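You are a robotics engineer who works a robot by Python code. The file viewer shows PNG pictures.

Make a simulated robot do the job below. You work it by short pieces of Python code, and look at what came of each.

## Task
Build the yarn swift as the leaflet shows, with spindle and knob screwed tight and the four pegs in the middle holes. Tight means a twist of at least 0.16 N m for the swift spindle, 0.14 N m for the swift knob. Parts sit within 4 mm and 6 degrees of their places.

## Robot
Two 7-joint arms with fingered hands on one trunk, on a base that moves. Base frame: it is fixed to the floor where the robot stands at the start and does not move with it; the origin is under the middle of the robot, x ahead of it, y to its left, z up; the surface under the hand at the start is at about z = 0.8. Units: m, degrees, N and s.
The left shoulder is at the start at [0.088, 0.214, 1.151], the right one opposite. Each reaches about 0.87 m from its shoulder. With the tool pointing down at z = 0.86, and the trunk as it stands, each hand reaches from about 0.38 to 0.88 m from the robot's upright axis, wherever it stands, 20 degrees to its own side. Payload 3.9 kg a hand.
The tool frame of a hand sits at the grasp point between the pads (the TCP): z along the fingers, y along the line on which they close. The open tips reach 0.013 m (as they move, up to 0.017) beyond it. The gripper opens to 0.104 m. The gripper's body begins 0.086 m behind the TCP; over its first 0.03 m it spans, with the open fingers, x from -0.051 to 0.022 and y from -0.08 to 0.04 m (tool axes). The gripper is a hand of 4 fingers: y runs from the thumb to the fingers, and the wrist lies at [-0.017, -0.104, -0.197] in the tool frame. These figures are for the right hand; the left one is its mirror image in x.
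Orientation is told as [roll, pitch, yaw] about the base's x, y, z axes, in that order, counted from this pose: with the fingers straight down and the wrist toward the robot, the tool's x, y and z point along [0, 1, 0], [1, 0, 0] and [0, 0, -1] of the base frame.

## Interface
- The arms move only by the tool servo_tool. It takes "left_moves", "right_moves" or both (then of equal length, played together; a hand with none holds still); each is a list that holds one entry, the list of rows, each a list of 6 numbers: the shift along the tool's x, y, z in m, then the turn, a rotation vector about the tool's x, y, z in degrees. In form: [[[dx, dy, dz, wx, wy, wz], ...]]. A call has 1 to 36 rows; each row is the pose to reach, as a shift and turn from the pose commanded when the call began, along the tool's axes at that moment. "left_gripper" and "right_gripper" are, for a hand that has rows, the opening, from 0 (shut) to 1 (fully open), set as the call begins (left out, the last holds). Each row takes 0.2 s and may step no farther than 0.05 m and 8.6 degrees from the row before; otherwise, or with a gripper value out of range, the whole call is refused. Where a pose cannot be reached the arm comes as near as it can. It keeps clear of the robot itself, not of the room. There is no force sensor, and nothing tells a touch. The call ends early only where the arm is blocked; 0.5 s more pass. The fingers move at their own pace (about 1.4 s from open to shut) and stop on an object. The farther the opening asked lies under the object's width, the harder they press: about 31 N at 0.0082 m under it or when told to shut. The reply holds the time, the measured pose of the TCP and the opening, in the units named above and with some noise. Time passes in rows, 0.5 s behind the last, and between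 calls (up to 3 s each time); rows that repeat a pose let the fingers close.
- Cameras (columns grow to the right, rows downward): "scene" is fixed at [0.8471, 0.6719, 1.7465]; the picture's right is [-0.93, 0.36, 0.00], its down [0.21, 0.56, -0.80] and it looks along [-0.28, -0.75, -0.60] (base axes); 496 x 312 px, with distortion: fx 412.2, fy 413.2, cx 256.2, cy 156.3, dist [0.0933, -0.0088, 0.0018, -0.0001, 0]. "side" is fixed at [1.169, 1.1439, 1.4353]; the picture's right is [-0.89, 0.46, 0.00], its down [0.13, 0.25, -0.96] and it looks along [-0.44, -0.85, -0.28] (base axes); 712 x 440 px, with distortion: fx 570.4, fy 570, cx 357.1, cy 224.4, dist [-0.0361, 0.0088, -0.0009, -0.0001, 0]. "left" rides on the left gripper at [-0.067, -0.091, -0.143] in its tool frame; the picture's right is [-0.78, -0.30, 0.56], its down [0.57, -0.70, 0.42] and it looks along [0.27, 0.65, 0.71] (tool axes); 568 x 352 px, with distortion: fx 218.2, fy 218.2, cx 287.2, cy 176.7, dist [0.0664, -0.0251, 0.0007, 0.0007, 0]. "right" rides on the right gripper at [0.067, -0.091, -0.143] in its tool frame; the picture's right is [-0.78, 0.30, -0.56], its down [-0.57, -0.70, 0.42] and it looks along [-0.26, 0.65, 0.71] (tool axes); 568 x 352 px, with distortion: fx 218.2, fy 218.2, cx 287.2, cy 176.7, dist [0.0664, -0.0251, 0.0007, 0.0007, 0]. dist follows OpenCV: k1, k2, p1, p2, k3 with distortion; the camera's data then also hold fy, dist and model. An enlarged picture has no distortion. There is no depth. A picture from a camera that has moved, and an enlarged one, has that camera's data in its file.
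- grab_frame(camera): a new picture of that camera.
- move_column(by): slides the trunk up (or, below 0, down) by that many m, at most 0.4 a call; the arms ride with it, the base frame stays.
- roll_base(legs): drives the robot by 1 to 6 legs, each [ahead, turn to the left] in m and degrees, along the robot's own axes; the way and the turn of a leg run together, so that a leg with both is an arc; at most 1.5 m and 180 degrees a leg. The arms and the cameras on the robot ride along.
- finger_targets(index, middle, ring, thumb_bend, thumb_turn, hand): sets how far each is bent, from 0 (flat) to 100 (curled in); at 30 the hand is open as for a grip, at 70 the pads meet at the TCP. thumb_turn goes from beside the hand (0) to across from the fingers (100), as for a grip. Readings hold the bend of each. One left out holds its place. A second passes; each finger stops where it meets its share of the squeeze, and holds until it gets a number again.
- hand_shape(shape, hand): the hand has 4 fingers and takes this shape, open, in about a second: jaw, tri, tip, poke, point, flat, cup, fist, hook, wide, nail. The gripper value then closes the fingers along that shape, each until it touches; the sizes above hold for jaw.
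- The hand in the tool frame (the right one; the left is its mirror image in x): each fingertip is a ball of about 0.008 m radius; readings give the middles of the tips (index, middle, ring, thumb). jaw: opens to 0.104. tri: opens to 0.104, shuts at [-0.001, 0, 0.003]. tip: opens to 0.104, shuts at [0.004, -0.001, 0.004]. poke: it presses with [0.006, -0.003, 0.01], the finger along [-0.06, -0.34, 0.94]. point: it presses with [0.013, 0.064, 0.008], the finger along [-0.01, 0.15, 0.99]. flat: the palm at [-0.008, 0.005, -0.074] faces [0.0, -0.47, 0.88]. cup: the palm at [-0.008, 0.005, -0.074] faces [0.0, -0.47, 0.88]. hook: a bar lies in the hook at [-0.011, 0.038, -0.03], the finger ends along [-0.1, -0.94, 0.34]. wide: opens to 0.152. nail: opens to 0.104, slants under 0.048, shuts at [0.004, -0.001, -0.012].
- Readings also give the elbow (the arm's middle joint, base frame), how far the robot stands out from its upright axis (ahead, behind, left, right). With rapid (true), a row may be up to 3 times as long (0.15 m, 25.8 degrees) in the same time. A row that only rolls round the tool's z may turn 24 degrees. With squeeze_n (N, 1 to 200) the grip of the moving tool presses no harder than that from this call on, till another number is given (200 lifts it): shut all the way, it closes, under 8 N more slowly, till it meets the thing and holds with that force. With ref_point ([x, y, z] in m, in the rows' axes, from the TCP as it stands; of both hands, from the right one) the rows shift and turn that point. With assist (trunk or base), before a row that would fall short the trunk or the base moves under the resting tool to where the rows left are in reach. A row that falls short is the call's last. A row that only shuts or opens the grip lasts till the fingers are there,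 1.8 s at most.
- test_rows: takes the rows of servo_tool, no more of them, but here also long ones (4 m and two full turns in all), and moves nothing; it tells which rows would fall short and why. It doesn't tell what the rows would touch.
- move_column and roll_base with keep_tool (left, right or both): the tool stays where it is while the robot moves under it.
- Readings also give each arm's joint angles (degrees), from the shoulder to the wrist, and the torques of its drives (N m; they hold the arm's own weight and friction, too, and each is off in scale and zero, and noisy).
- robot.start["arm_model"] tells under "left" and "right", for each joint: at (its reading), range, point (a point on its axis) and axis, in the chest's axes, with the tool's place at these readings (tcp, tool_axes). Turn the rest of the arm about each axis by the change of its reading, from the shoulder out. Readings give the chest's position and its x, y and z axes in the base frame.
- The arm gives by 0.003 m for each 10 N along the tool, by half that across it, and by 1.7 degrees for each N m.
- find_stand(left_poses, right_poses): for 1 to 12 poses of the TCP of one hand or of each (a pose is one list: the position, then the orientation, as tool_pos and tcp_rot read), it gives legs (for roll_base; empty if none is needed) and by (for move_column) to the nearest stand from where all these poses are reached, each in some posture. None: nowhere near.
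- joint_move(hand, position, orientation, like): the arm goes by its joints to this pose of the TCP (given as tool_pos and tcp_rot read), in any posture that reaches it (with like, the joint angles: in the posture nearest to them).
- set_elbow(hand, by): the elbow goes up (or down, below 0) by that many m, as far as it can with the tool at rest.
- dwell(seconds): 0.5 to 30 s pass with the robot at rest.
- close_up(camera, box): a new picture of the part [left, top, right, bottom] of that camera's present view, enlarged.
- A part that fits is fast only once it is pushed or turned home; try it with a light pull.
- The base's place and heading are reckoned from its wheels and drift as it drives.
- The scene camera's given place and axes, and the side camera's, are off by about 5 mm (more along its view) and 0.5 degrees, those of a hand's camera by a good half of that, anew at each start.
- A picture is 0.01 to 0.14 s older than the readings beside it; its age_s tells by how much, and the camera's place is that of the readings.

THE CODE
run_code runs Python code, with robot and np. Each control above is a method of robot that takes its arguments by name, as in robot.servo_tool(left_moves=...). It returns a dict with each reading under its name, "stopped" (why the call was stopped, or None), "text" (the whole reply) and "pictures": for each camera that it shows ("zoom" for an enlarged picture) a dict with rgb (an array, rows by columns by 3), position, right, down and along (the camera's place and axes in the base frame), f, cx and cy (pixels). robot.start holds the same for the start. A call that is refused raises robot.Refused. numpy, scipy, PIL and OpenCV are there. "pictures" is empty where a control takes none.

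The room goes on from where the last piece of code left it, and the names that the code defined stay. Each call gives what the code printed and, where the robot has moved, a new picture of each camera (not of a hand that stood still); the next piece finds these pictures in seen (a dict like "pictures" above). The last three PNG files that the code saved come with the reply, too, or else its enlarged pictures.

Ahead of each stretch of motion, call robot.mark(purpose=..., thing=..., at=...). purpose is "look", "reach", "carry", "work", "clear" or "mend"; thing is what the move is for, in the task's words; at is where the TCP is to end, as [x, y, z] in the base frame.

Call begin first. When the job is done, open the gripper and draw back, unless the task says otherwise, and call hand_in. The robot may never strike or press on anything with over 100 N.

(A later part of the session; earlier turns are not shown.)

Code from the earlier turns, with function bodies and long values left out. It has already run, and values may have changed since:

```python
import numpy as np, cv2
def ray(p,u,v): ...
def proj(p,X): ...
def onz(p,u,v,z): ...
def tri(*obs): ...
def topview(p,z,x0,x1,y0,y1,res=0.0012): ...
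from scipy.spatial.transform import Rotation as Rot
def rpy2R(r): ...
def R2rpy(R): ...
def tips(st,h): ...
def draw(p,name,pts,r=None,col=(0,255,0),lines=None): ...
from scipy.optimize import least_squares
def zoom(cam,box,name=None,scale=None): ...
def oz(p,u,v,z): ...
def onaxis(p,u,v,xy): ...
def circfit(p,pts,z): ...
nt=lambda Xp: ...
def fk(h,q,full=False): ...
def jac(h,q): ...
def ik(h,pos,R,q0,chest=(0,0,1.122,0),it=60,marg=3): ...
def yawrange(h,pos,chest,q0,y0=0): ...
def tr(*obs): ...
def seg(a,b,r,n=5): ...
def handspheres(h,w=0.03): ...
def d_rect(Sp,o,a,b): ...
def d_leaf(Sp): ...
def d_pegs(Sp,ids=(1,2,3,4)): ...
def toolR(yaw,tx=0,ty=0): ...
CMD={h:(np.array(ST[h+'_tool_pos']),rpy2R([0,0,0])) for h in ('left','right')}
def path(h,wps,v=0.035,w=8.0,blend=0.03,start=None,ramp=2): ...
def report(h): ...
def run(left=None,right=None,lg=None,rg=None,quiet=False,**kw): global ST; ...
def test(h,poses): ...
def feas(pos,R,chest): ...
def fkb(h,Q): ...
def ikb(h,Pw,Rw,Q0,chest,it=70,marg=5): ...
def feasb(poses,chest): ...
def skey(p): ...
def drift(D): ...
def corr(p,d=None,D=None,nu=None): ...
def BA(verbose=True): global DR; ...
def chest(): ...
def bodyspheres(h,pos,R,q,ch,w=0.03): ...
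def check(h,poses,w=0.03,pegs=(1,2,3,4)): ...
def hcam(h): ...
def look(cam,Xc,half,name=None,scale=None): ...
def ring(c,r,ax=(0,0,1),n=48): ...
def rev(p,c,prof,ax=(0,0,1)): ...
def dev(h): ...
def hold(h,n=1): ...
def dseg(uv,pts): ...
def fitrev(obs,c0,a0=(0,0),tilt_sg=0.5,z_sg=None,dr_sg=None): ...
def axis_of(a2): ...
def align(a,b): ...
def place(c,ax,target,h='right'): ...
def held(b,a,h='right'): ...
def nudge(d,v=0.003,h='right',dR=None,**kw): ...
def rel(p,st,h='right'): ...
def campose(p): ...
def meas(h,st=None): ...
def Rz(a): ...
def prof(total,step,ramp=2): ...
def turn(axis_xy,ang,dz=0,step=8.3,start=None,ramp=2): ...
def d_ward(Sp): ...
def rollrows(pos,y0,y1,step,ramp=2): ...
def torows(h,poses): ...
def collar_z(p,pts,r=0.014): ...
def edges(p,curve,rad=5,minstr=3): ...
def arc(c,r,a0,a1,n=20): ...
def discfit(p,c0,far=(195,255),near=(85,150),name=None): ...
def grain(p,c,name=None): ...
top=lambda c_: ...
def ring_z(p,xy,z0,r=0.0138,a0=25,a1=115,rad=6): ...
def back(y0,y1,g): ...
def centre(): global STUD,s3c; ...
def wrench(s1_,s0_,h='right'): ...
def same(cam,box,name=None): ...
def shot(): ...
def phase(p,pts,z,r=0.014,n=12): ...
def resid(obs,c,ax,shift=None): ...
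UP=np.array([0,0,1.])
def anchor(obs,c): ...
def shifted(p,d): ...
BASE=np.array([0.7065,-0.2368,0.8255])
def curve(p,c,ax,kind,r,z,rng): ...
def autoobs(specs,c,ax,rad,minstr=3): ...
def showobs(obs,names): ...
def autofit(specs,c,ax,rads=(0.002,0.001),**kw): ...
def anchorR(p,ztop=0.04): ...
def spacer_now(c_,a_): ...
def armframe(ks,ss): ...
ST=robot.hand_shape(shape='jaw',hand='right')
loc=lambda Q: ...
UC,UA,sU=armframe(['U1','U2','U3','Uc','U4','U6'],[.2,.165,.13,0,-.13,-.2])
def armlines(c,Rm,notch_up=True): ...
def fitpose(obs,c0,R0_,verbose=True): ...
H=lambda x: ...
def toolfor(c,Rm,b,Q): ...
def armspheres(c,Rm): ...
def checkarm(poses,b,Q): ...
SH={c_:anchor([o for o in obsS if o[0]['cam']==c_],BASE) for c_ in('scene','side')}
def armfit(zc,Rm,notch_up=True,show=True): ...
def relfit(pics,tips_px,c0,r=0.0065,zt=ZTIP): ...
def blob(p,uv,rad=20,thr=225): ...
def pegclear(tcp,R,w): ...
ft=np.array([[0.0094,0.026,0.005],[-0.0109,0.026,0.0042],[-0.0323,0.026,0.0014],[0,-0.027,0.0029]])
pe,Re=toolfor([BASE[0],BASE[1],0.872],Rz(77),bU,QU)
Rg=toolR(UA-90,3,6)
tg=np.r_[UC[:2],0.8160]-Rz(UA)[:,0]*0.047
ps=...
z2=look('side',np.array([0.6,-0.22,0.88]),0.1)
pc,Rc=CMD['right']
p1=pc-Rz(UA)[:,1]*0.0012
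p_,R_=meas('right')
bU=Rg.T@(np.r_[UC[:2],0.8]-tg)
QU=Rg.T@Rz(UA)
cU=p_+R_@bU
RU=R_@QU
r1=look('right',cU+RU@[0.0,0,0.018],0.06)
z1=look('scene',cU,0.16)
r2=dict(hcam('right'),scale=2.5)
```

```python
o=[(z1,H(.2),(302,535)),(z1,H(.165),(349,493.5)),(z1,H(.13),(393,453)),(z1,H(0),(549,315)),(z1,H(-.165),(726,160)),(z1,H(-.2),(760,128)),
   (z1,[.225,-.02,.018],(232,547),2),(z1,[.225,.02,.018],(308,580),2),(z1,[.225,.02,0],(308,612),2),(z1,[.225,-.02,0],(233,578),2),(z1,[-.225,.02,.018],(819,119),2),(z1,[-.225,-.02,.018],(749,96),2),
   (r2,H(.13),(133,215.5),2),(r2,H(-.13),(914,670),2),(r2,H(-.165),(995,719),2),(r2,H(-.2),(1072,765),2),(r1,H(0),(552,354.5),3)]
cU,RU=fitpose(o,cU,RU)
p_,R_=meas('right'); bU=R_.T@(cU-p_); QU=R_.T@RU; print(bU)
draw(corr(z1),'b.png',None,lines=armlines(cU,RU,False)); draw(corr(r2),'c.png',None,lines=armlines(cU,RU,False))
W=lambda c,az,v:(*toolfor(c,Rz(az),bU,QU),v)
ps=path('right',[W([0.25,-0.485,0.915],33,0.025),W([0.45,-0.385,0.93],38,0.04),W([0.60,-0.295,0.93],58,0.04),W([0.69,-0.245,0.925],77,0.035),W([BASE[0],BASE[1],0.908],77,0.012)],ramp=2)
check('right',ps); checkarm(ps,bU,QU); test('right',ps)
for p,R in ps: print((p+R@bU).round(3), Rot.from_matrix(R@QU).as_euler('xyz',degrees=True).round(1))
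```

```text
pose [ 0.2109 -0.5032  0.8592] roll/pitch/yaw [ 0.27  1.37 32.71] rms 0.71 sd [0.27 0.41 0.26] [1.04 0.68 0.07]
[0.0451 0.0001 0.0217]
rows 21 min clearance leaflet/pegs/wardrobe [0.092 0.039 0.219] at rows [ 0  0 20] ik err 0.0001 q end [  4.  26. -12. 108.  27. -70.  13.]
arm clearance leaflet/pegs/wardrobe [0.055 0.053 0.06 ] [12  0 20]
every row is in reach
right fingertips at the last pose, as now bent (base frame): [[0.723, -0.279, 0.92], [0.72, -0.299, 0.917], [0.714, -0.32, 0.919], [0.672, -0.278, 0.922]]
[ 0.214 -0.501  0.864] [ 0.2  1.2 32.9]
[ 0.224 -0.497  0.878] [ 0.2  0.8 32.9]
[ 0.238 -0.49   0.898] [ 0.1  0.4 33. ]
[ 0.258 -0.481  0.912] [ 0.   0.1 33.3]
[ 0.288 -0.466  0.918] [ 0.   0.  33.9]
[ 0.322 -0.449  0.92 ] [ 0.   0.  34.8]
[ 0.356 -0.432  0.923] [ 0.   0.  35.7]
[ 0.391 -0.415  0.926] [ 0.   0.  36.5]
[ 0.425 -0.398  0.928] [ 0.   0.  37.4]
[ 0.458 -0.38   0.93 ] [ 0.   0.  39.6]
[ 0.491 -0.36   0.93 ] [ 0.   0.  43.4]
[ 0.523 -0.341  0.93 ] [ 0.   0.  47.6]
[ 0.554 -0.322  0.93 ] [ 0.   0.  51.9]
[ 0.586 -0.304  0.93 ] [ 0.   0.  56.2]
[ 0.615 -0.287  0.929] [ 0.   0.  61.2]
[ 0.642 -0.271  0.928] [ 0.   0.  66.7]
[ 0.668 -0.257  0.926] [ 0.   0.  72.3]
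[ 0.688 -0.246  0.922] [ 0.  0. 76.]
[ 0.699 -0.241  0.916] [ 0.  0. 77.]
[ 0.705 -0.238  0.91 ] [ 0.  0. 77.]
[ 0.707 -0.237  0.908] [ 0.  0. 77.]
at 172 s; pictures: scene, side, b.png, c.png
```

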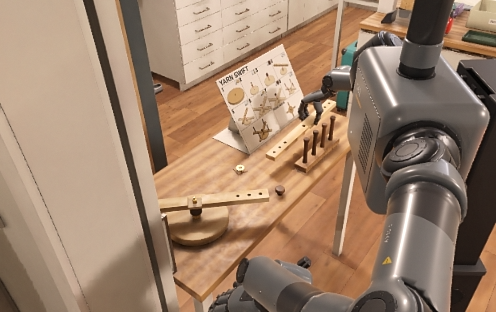

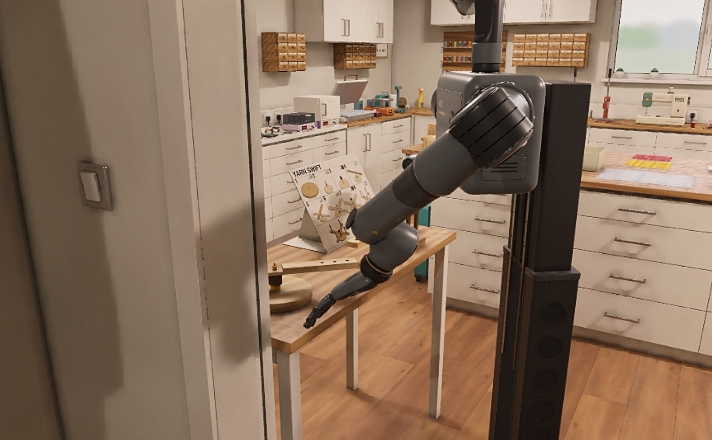

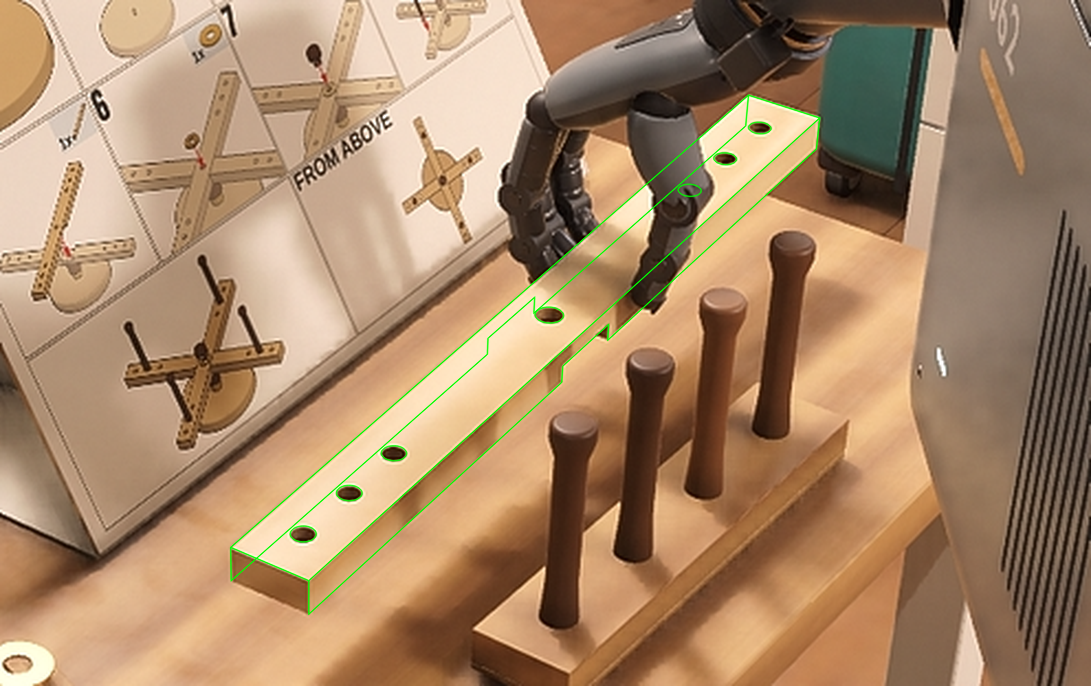

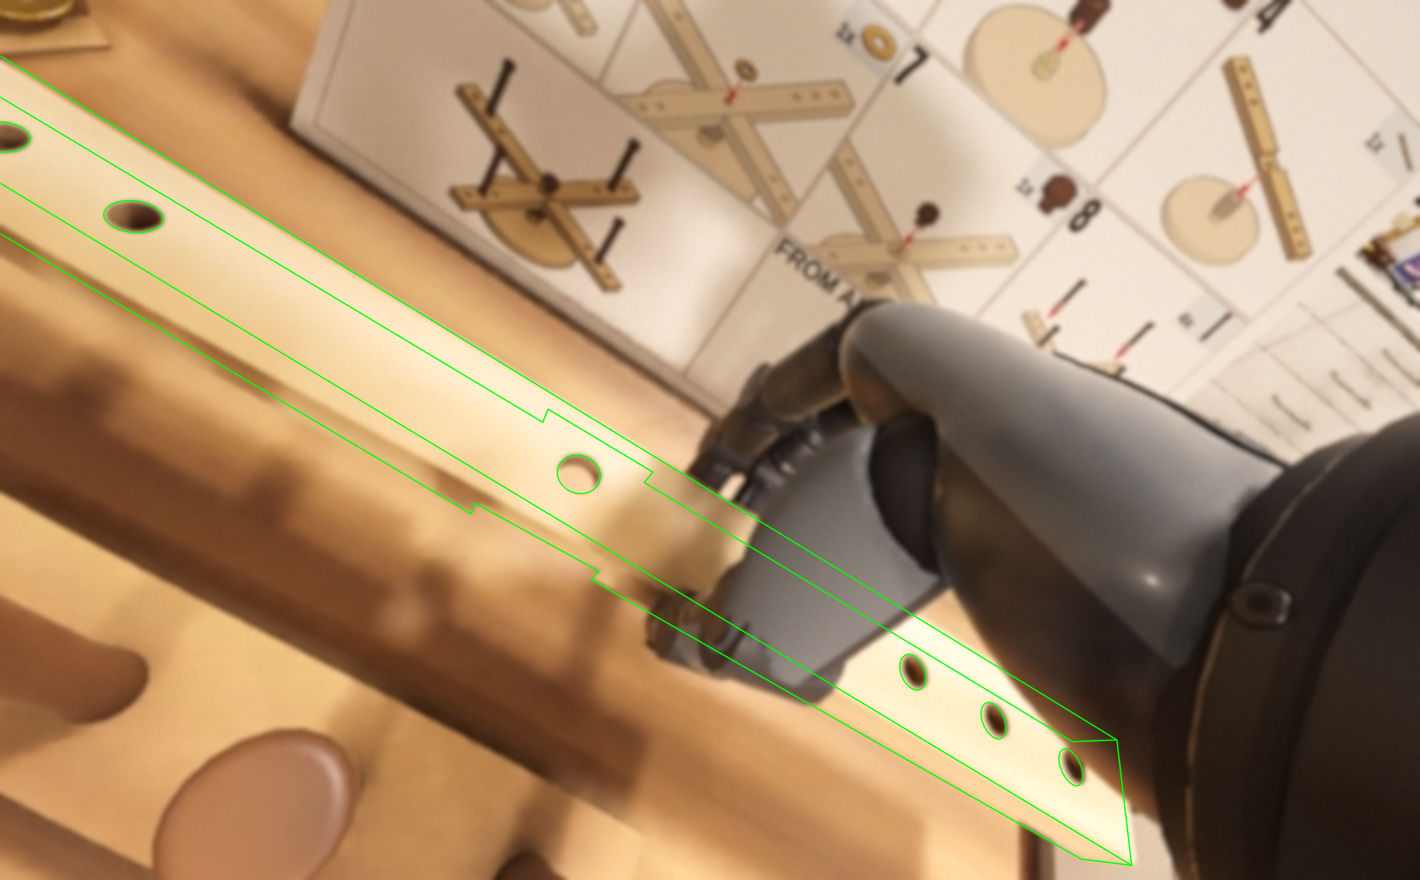

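```python
sA=shifted(look('scene',np.array([0.7065,-0.2368,0.885]),0.035),SH['scene']); dA=shifted(look('side',np.array([0.69,-0.2368,0.885]),0.035),SH['side'])
sB=shifted(look('scene',np.array([0.535,-0.2,0.885]),0.04),SH['scene']); dB=shifted(look('side',np.array([0.535,-0.2,0.885]),0.04),SH['side'])
def armedges(notch_up):
    """model edges as polylines in the arm's frame"""
    E=[]; ln=lambda a,b,n=14:np.linspace(a,b,n)
    for y in(-.02,.02):
        for sg in(-1,1):
            for z in(0,.018): E.append(ln([sg*.024,y,z],[sg*.06,y,z])); E.append(ln([sg*.13,y,z],[sg*.22,y,z],20))
        E.append(ln([-.017,y,.009],[.017,y,.009]))
    for sg in(-1,1):
        E.append(ln([sg*.225,-.017,.018],[sg*.225,.017,.018]))
    return E
def lfit(items,c0,R0_,rads=(0.0015,0.0008),fix=None,verbose=True):
    """items: (pic, polyline in the part's frame); edge-based pose fit"""
    c,Rm=np.array(c0,float),R0_
    for rad in rads:
        ob=[]
        for p,L in items:
            Wc=L@Rm.T+c; E=edges(p,Wc,rad*p['f']/((Wc.mean(0)-p['position'])@p['along']),3)
            if len(E): ob.append((p,L,E))
        def res(x):
            R_=Rot.from_rotvec(x[3:]).as_matrix()@Rm; out=[]
            for p,L,E in ob:
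                if np.linalg.norm(L[0]-L[-1])>0.012:
                    a,b=proj(p,L[[0,-1]]@R_.T+c+x[:3]); n=np.array([a[1]-b[1],b[0]-a[0]]); out.append((E-a)@n/np.linalg.norm(n)/1.5)
                else: out.append(dseg(proj(p,L@R_.T+c+x[:3]),E)/1.5)
            if fix is not None: out.append(x/np.array(fix))
            return np.concatenate(out)
        s=least_squares(res,np.zeros(6),x_scale=[.001]*3+[.01]*3,loss='cauchy',f_scale=1.5)
        c=c+s.x[:3]; Rm=Rot.from_rotvec(s.x[3:]).as_matrix()@Rm; sd=np.sqrt(np.diag(np.linalg.pinv(s.jac.T@s.jac)))
    if verbose: print('c-BASE mm',((c-BASE)*1000).round(2),'z',c[2].round(4),'rpy',Rot.from_matrix(Rm).as_euler('xyz',degrees=True).round(2),'med res %.2f'%np.median(np.abs(s.fun)),'sd',(sd[:3]*1000).round(2),np.degrees(sd[3:]).round(2))
    return c,Rm
ln=lambda a,b,n=14:np.linspace(a,b,n)
hole=lambda x,z=.018,r=.0055:ring([x,0,z],r,UP,32)
it=[]
for p in(sA,dA):
    it+=[(p,ln([-.017,.02,.009],[.012,.02,.009])),(p,ln([-.024,.02,.018],[-.05,.02,.018])),(p,ln([-.0205,-.017,.018],[-.0205,.017,.018])),(p,ln([-.024,-.02,.018],[-.05,-.02,.018])),(p,ln([-.024,.02,0],[-.05,.02,0]))]
it+=[(sA,ln([.0205,-.017,.018],[.0205,.017,.018])),(sA,ln([.024,.02,.018],[.045,.02,.018]))]
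for p in(sB,dB): it+=[(p,hole(x)) for x in(-.13,-.165,-.2)]+[(p,ln([-.13,.02,.018],[-.22,.02,.018])),(p,ln([-.13,-.02,.018],[-.22,-.02,.018]))]
cL,RL=lfit(it,[BASE[0],BASE[1],0.872],Rz(-13),fix=[.01,.01,.01,.005,.02,.1])
for p,n in((sA,'a.png'),(dA,'b.png'),(sB,'c.png')): draw(p,n,None,lines=armlines(cL,RL)+rev(p,BASE,[(0.006,0.0555,0.0655),(0.003,0.0655,0.0755)]))
```

```text
c-BASE mm [-0.37 -0.15 46.14] z 0.8716 rpy [  0.25  -0.05 -13.24] med res 0.37 sd [0.03 0.08 0.06] [0.05 0.03 0.03]
at 172 s; pictures: a.png, b.png, c.png
```

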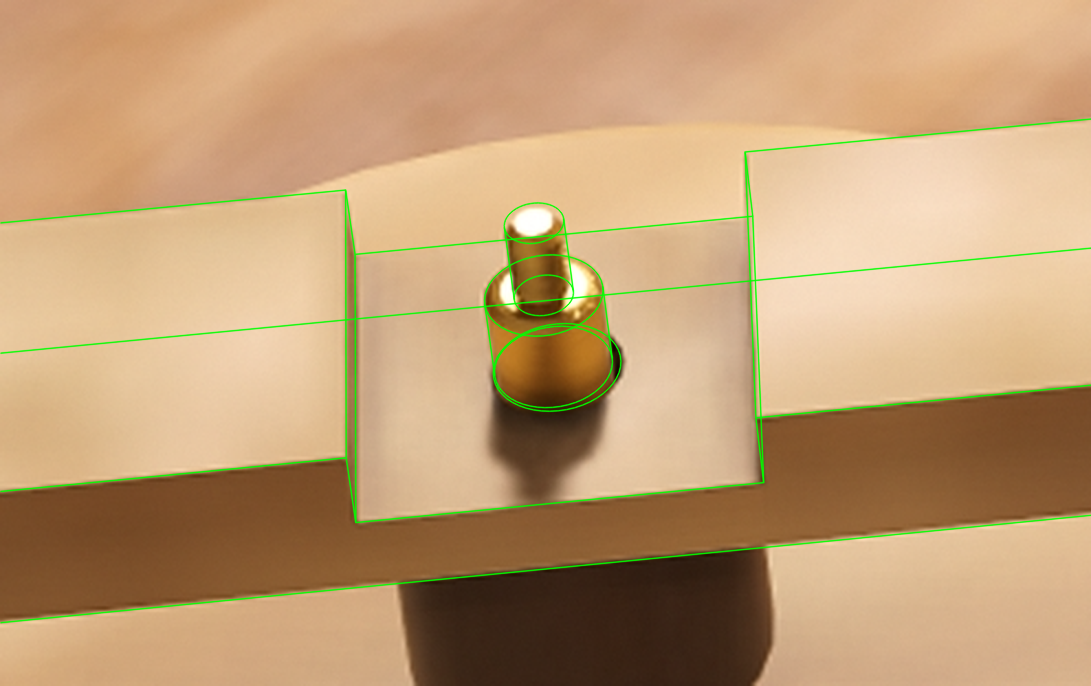

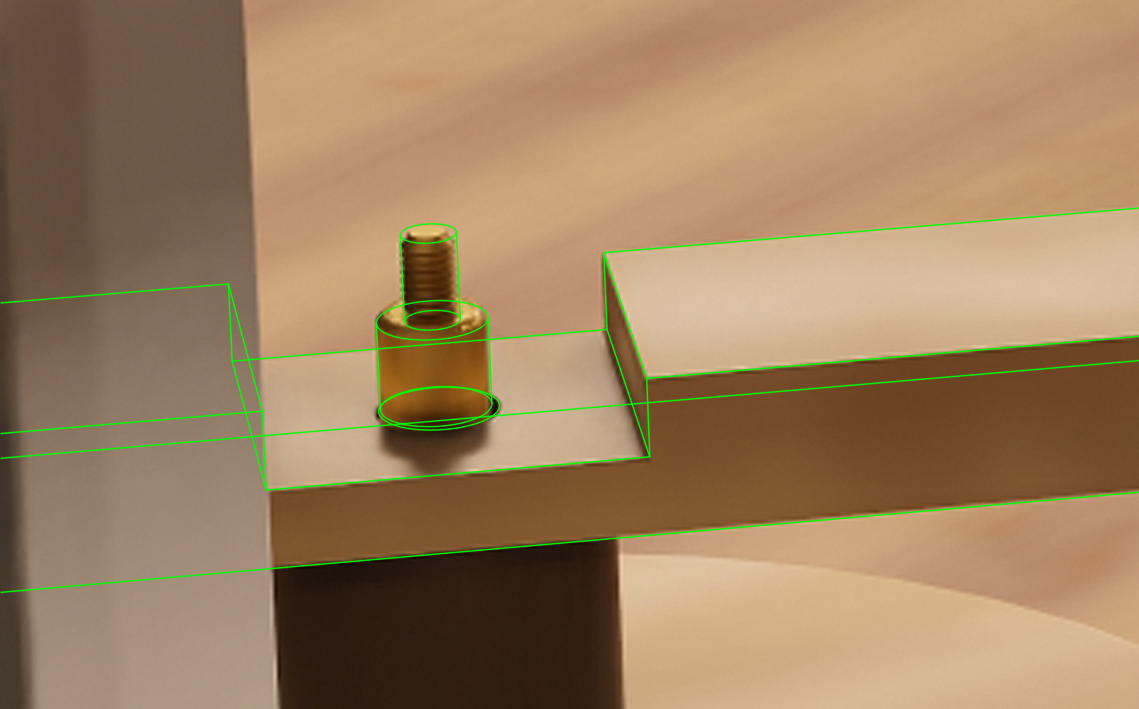

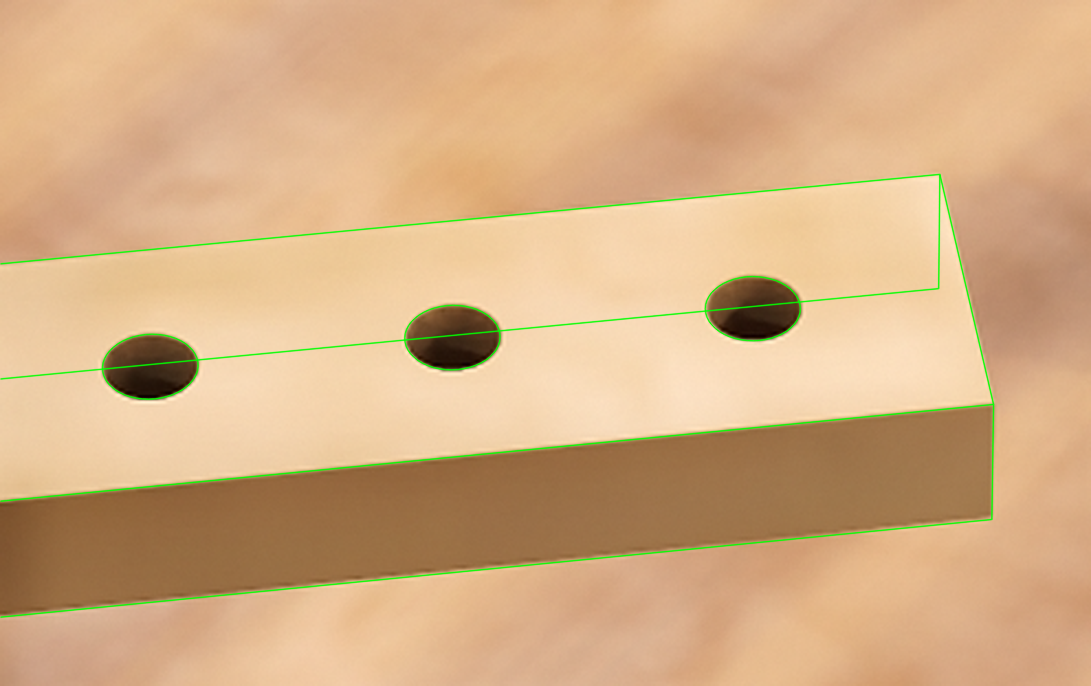

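```python
AZ=76.76; TU=np.array([BASE[0]-0.00025,BASE[1]-0.0001])
ps=path('right',[W([0.25,-0.485,0.915],33,0.025),W([0.45,-0.385,0.93],38,0.04),W([0.60,-0.295,0.93],58,0.04),W([0.695,-0.243,0.922],AZ,0.035),W([*TU,0.908],AZ,0.012),W([*TU,0.8975],AZ,0.007)],ramp=2)
run(right=ps)
def upfit(show=True):
    p_,R_=meas('right'); c0=p_+R_@bU; R0_=R_@QU; print('kin',((c0-BASE)*1000).round(2),Rot.from_matrix(R0_).as_euler('xyz',degrees=True).round(2))
    sA=shifted(look('scene',c0+[0,0,0.005],0.04),SH['scene']); dA=shifted(look('side',c0+[-0.01,0,0.005],0.04),SH['side'])
    sB=shifted(look('scene',c0+R0_@[0.17,0,0.015],0.05),SH['scene']); rA=corr(look('right',c0+[0,0,0.008],0.04))
    if show:
        for p,n in((sA,'a.png'),(dA,'b.png'),(rA,'c.png')): draw(p,n,None,lines=armlines(c0,R0_,False))
    return c0,R0_,sA,dA,sB,rA
c0,R0_,sA,dA,sB,rA=upfit()
```

```text
right t=176.5 pos [ 0.6977 -0.2838  0.9143] rot [7.4, 2.7, -12.3] dev mm [ 0.8 -0.3  0.9] deg [ 0.1  -0.09 -0.16] w 0.0286 
   q [3.6, 29.8, -15.3, 107.7, 28.1, -66.2, 16.8] tau [10.33, 4.84, 5.76, 8.24, -0.96, 0.91, 0.14] elbow [0.2539, -0.2374, 1.0719] chest z 1.3217 stopped None
kin [ 0.74 -0.37 73.02] [-0.06 -0.11 76.6 ]
at 176 s; pictures: scene, right, side, a.png, b.png, c.png
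```

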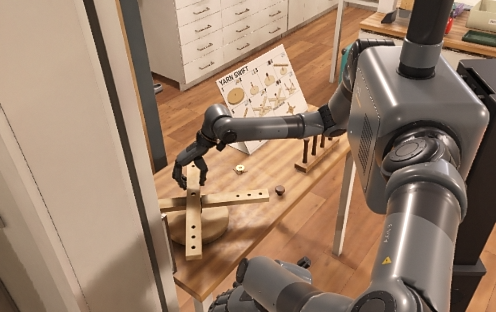

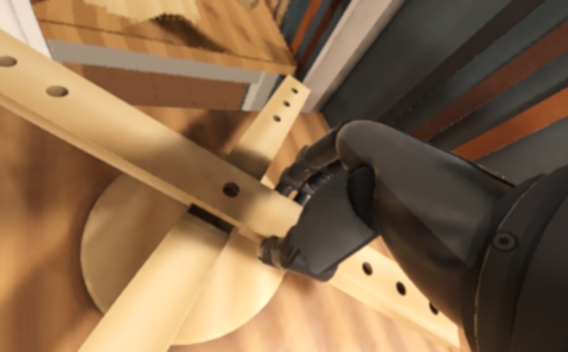

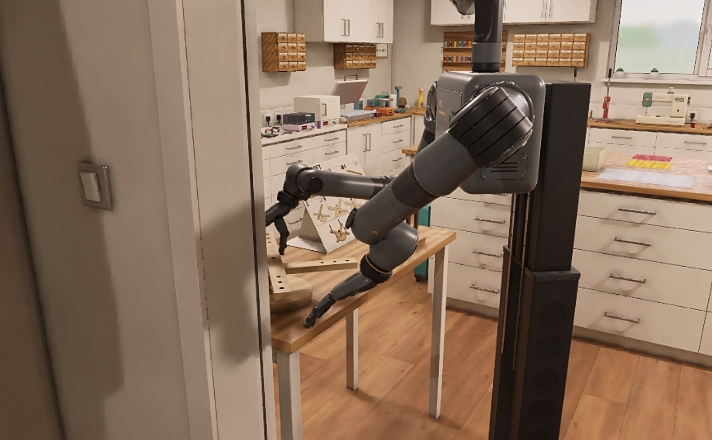

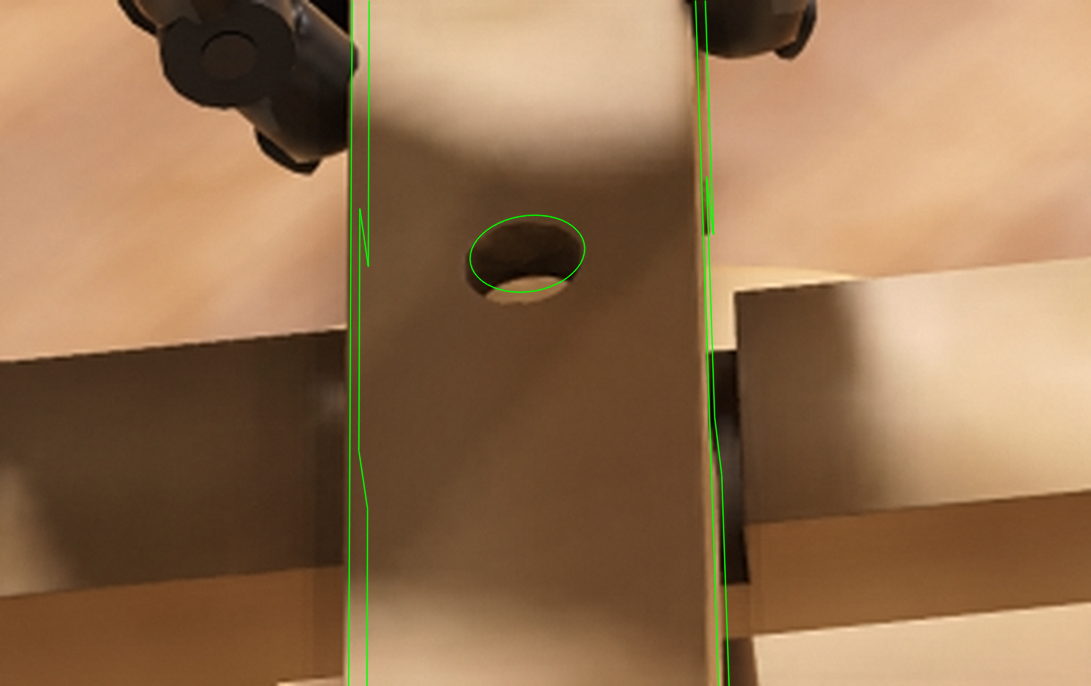

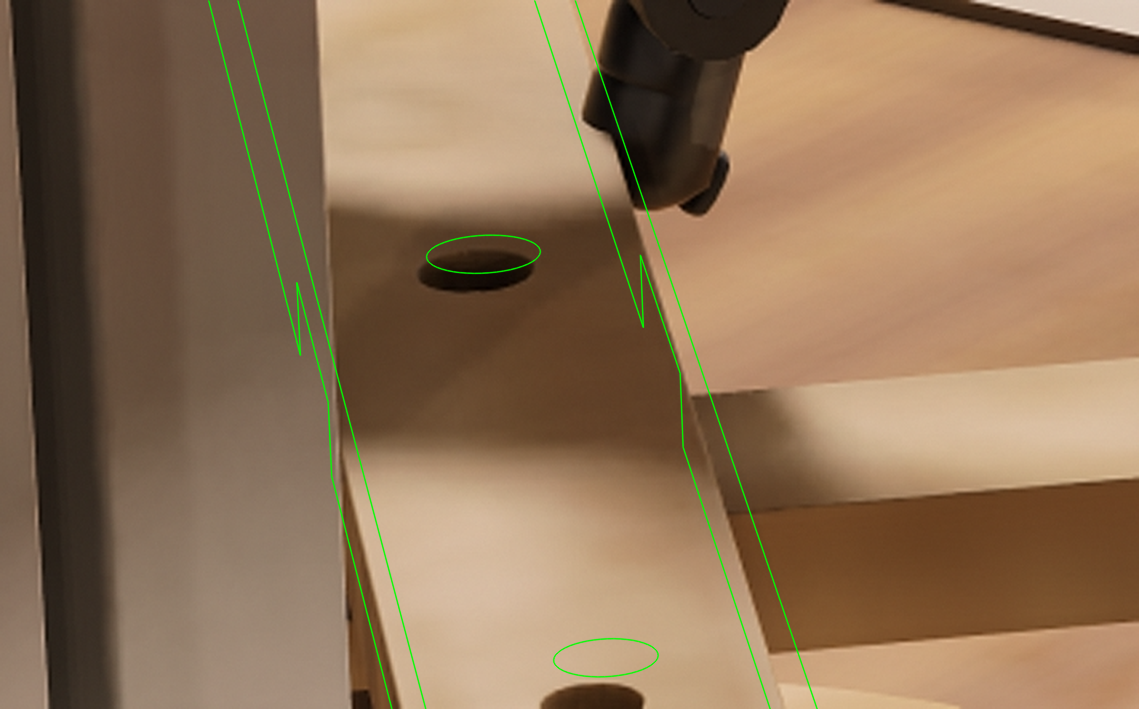

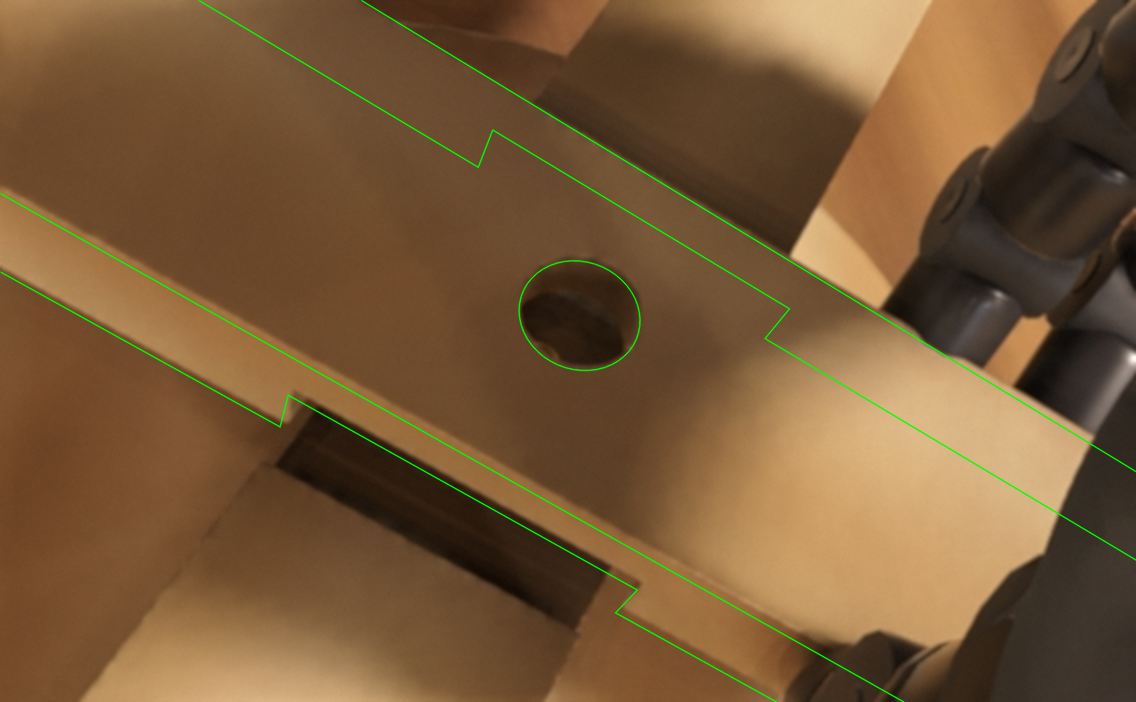

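```python
dB=shifted(look('side',c0+R0_@[0.17,0,0.015],0.04),SH['side']); rB=corr(dict(hcam('right'),scale=2.5))
sC=shifted(look('scene',c0+R0_@[-0.17,0,0.015],0.05),SH['scene'])
draw(sB,'a.png',None,lines=armlines(c0,R0_,False)); draw(dB,'b.png',None,lines=armlines(c0,R0_,False)); draw(rB,'c.png',None,lines=armlines(c0,R0_,False)+armlines(cL,RL))
```

```text
at 176 s; pictures: a.png, b.png, c.png
```

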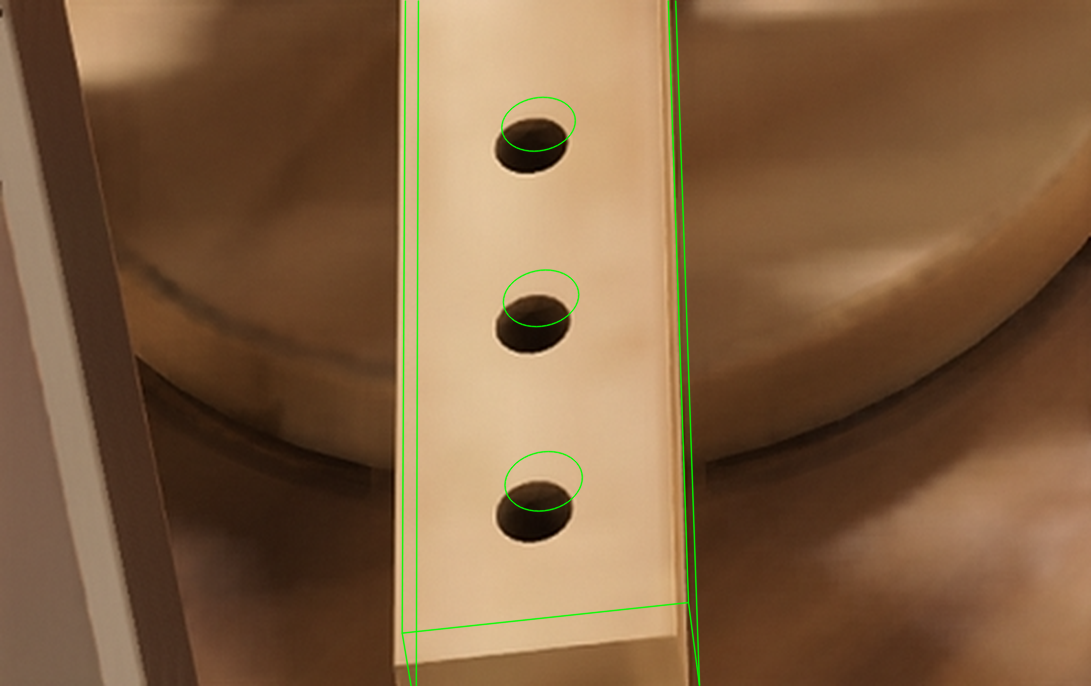

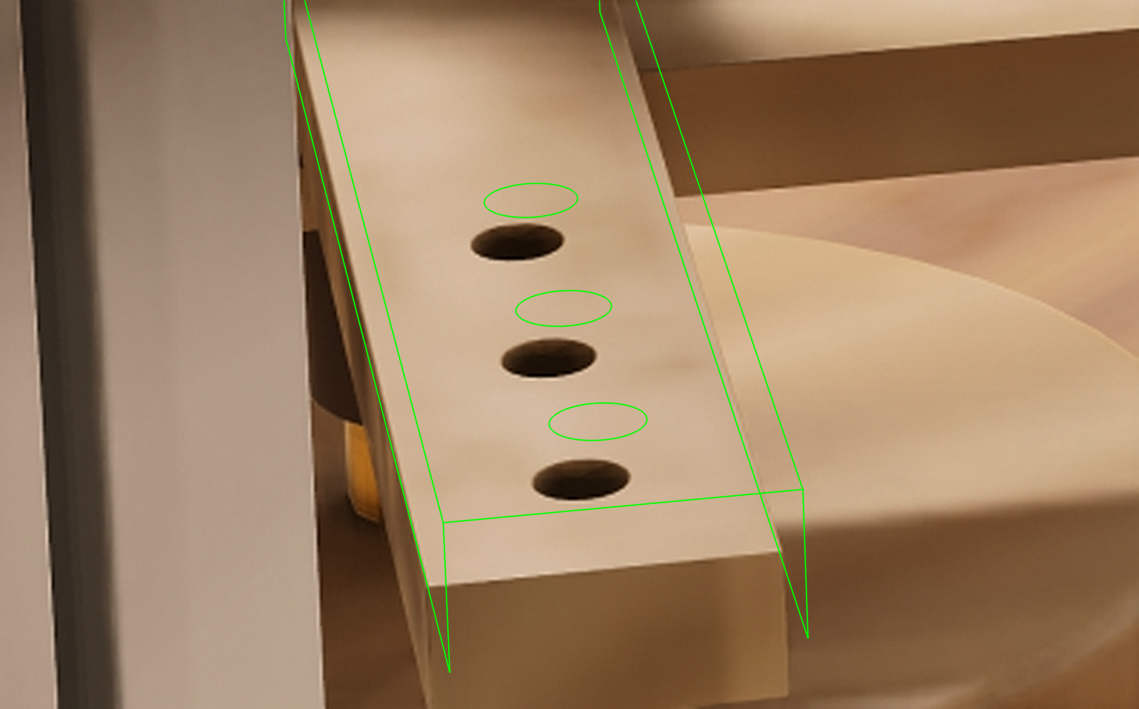

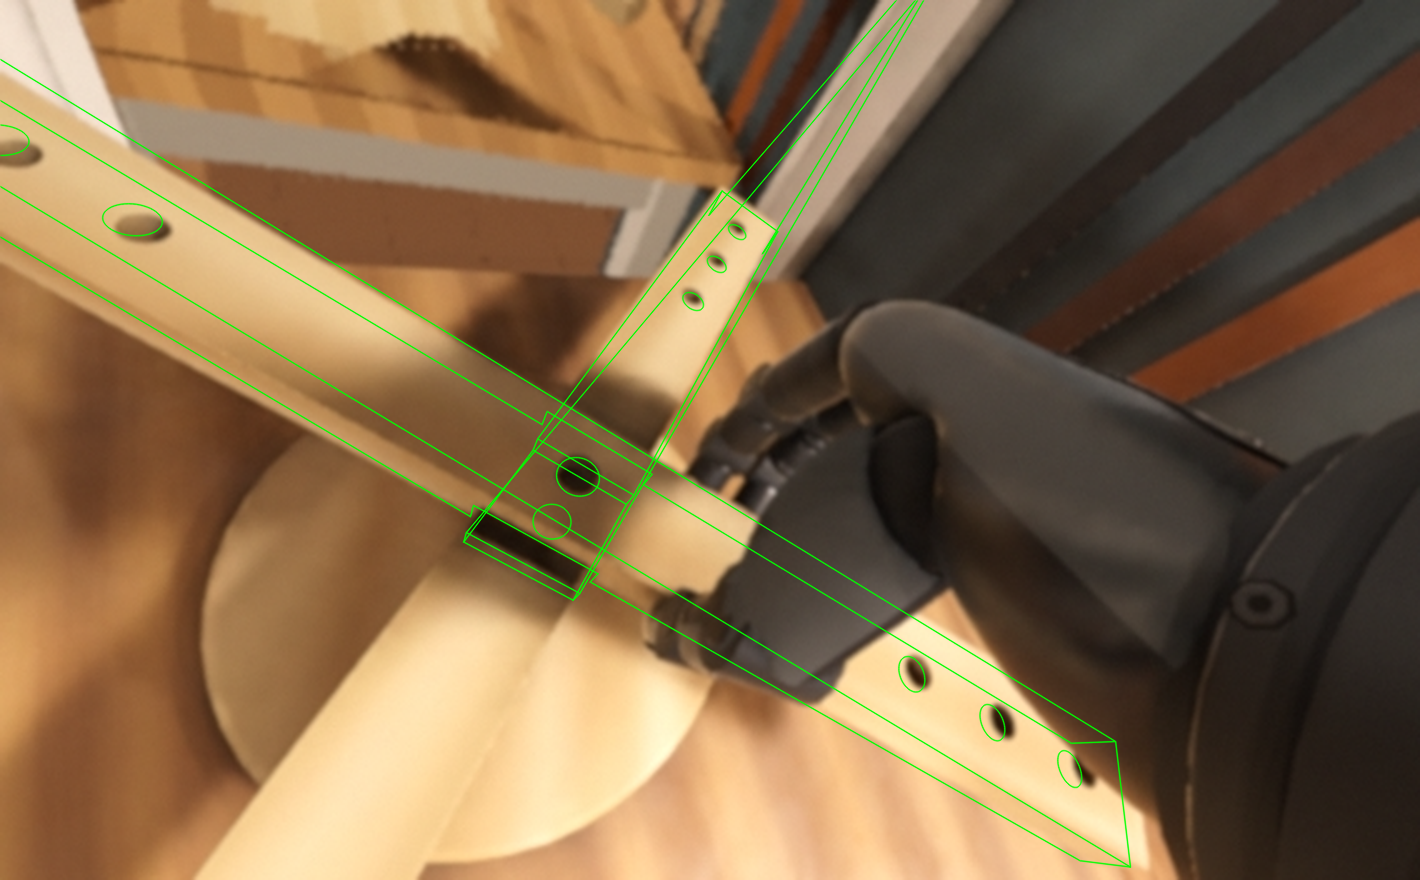

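```python
o=[(sA,H(0),(525,262)),(dA,H(0),(476,271)),(sB,H(.13),(531,145.5)),(sB,H(.165),(533,324)),(sB,H(.2),(534.5,512)),(dB,H(.13),(517.5,242)),(dB,H(.165),(549,358)),(dB,H(.2),(581,479.5)),
   (dB,[.225,-.02,.018],(426,587),2),(dB,[.225,.02,.018],(782,551),2),(dB,[.225,.02,0],(787,695),2),(sB,[.225,-.02,.018],(394,666),2),(sB,[.225,.02,.018],(677,635),2)]
cU,RU=fitpose(o,c0,R0_)
def upitems(sA,dA,sB,dB):
    it=[(sA,hole(0,r=0.0067)),(dA,hole(0,r=0.0067))]
    for p in(sB,dB): it+=[(p,hole(x)) for x in(.13,.165,.2)]+[(p,ln([.225,-.017,.018],[.225,.017,.018]))]
    it+=[(sA,ln([-.03,-.02,.018],[.05,-.02,.018])),(sB,ln([.11,-.02,.018],[.22,-.02,.018])),(dB,ln([.06,.02,.018],[.22,.02,.018]))]
    return it
cU,RU=lfit(upitems(sA,dA,sB,dB),cU,RU)
p_,R_=meas('right'); bU=R_.T@(cU-p_); QU=R_.T@RU; print(bU, 'hole top',((cU+RU@[0,0,.018]-BASE)*1000).round(2))
for p,n in((sA,'a.png'),(dB,'b.png'),(rA,'c.png')): draw(p,n,None,lines=armlines(cU,RU,False))
```

```text
pose [ 0.7073 -0.2386  0.8962] roll/pitch/yaw [ 0.61  1.31 76.2 ] rms 0.72 sd [0.18 0.21 0.17] [0.1  0.37 0.04]
c-BASE mm [ 0.95 -1.9  70.68] z 0.8962 rpy [ 0.62  1.32 76.23] med res 0.29 sd [0.07 0.06 0.04] [0.05 0.2  0.01]
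[0.0434 0.0007 0.0238] hole top [ 1.24 -1.55 88.68]
at 176 s; pictures: a.png, b.png, c.png
```

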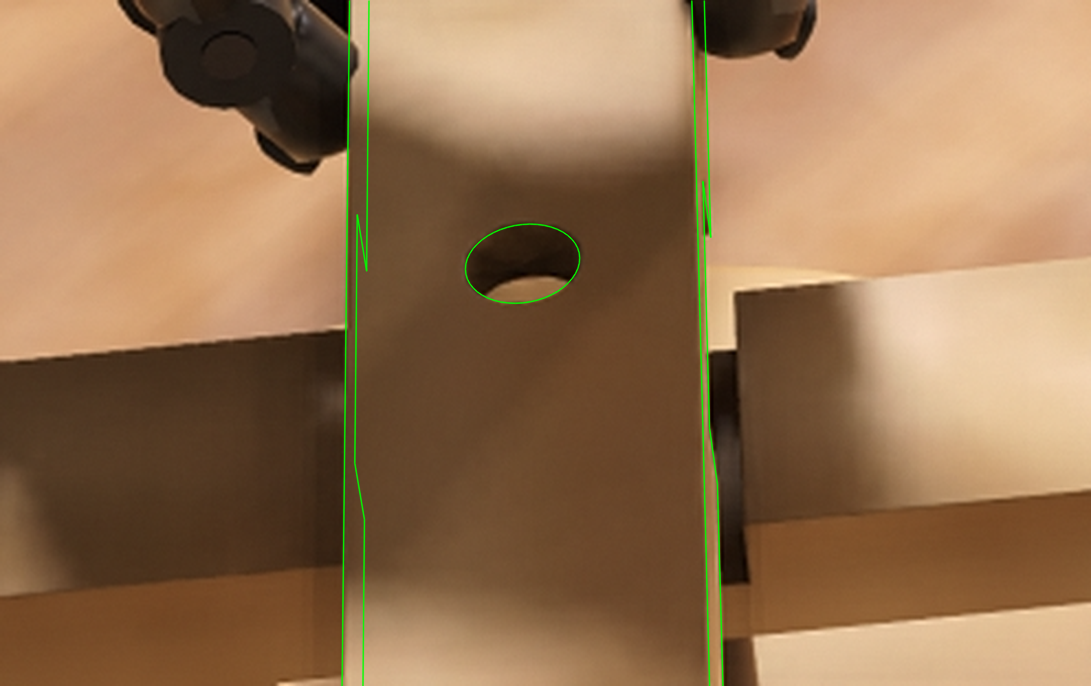

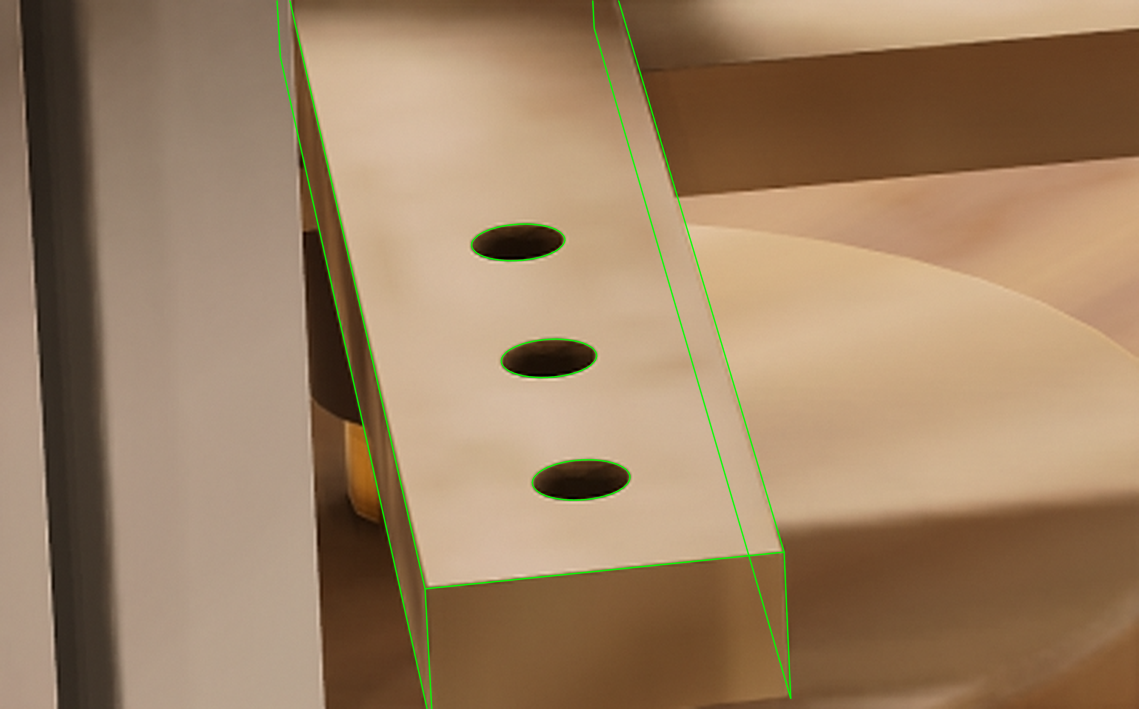

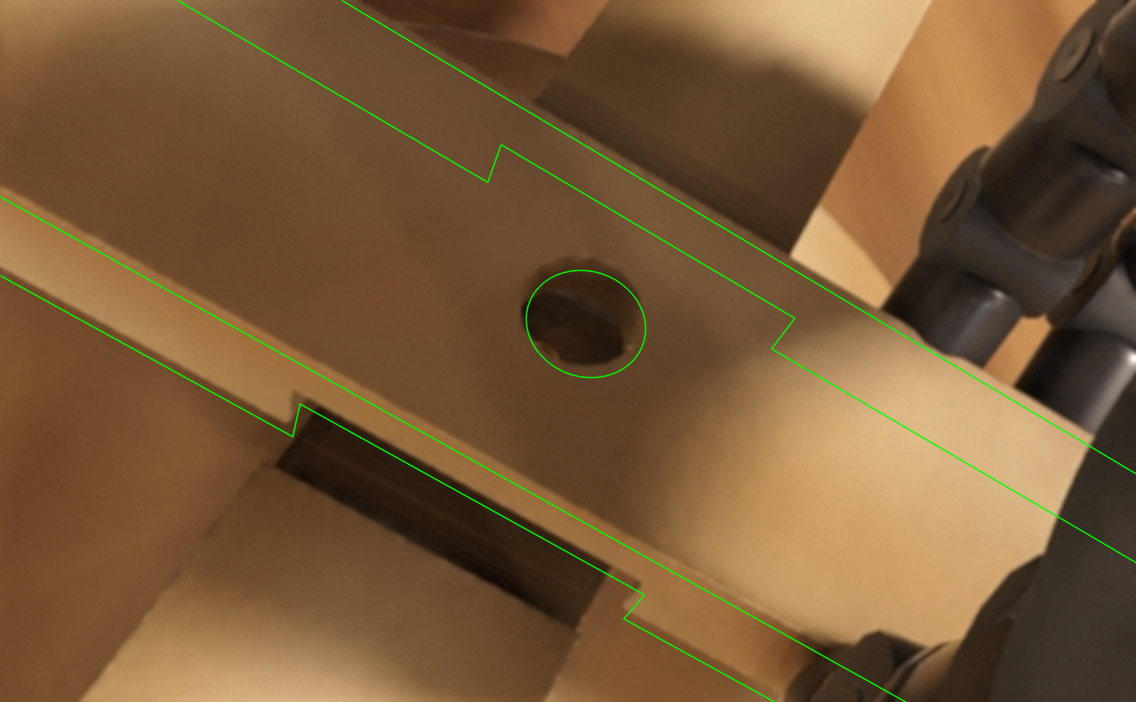

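```python
def cmdfor(c,Rm,ct,Rt):
    pc,Rc=CMD['right']; A_=Rt@Rm.T; return np.array(ct)+A_@(pc-c),A_@Rc
Rt=Rz(AZ)@Rot.from_euler('y',-0.4,degrees=True).as_matrix()
a1=cmdfor(cU,RU,[*TU,0.893],Rt); a2=cmdfor(cU,RU,[*TU,0.8835],Rt)
run(right=path('right',[(*a1,0.003),(*a2,0.004)],ramp=1))
c0,R0_,sA,dA,sB,rA=upfit(False); dB=shifted(look('side',c0+R0_@[0.17,0,0.015],0.04),SH['side'])
cU,RU=lfit(upitems(sA,dA,sB,dB),c0,R0_,rads=(0.003,0.0015,0.0008))
for p,n in((sA,'a.png'),(dA,'b.png'),(rA,'c.png')): draw(p,n,None,lines=armlines(cU,RU,False)+rev(p,BASE,[(0.003,0.0655,0.0755)]))
```

```text
right t=177.7 pos [ 0.6962 -0.2844  0.9005] rot [8.8, 2.1, -11.7] dev mm [ 0.3 -2.2  1.2] deg [-0.17  0.02 -0.14] w 0.0286 
   q [2.7, 29.5, -15.1, 106.0, 29.7, -63.2, 15.0] tau [9.77, 4.54, 6.15, 8.5, -0.83, 1.08, 0.16] elbow [0.2526, -0.235, 1.0711] chest z 1.3217 stopped None
kin [-0.78 -2.11 58.04] [ 0.03 -0.11 76.77]
c-BASE mm [-0.17 -0.81 58.35] z 0.8839 rpy [-0.06 -0.03 76.82] med res 0.27 sd [0.06 0.06 0.04] [0.04 0.18 0.01]
at 178 s; pictures: scene, right, side, a.png, b.png, c.png
```

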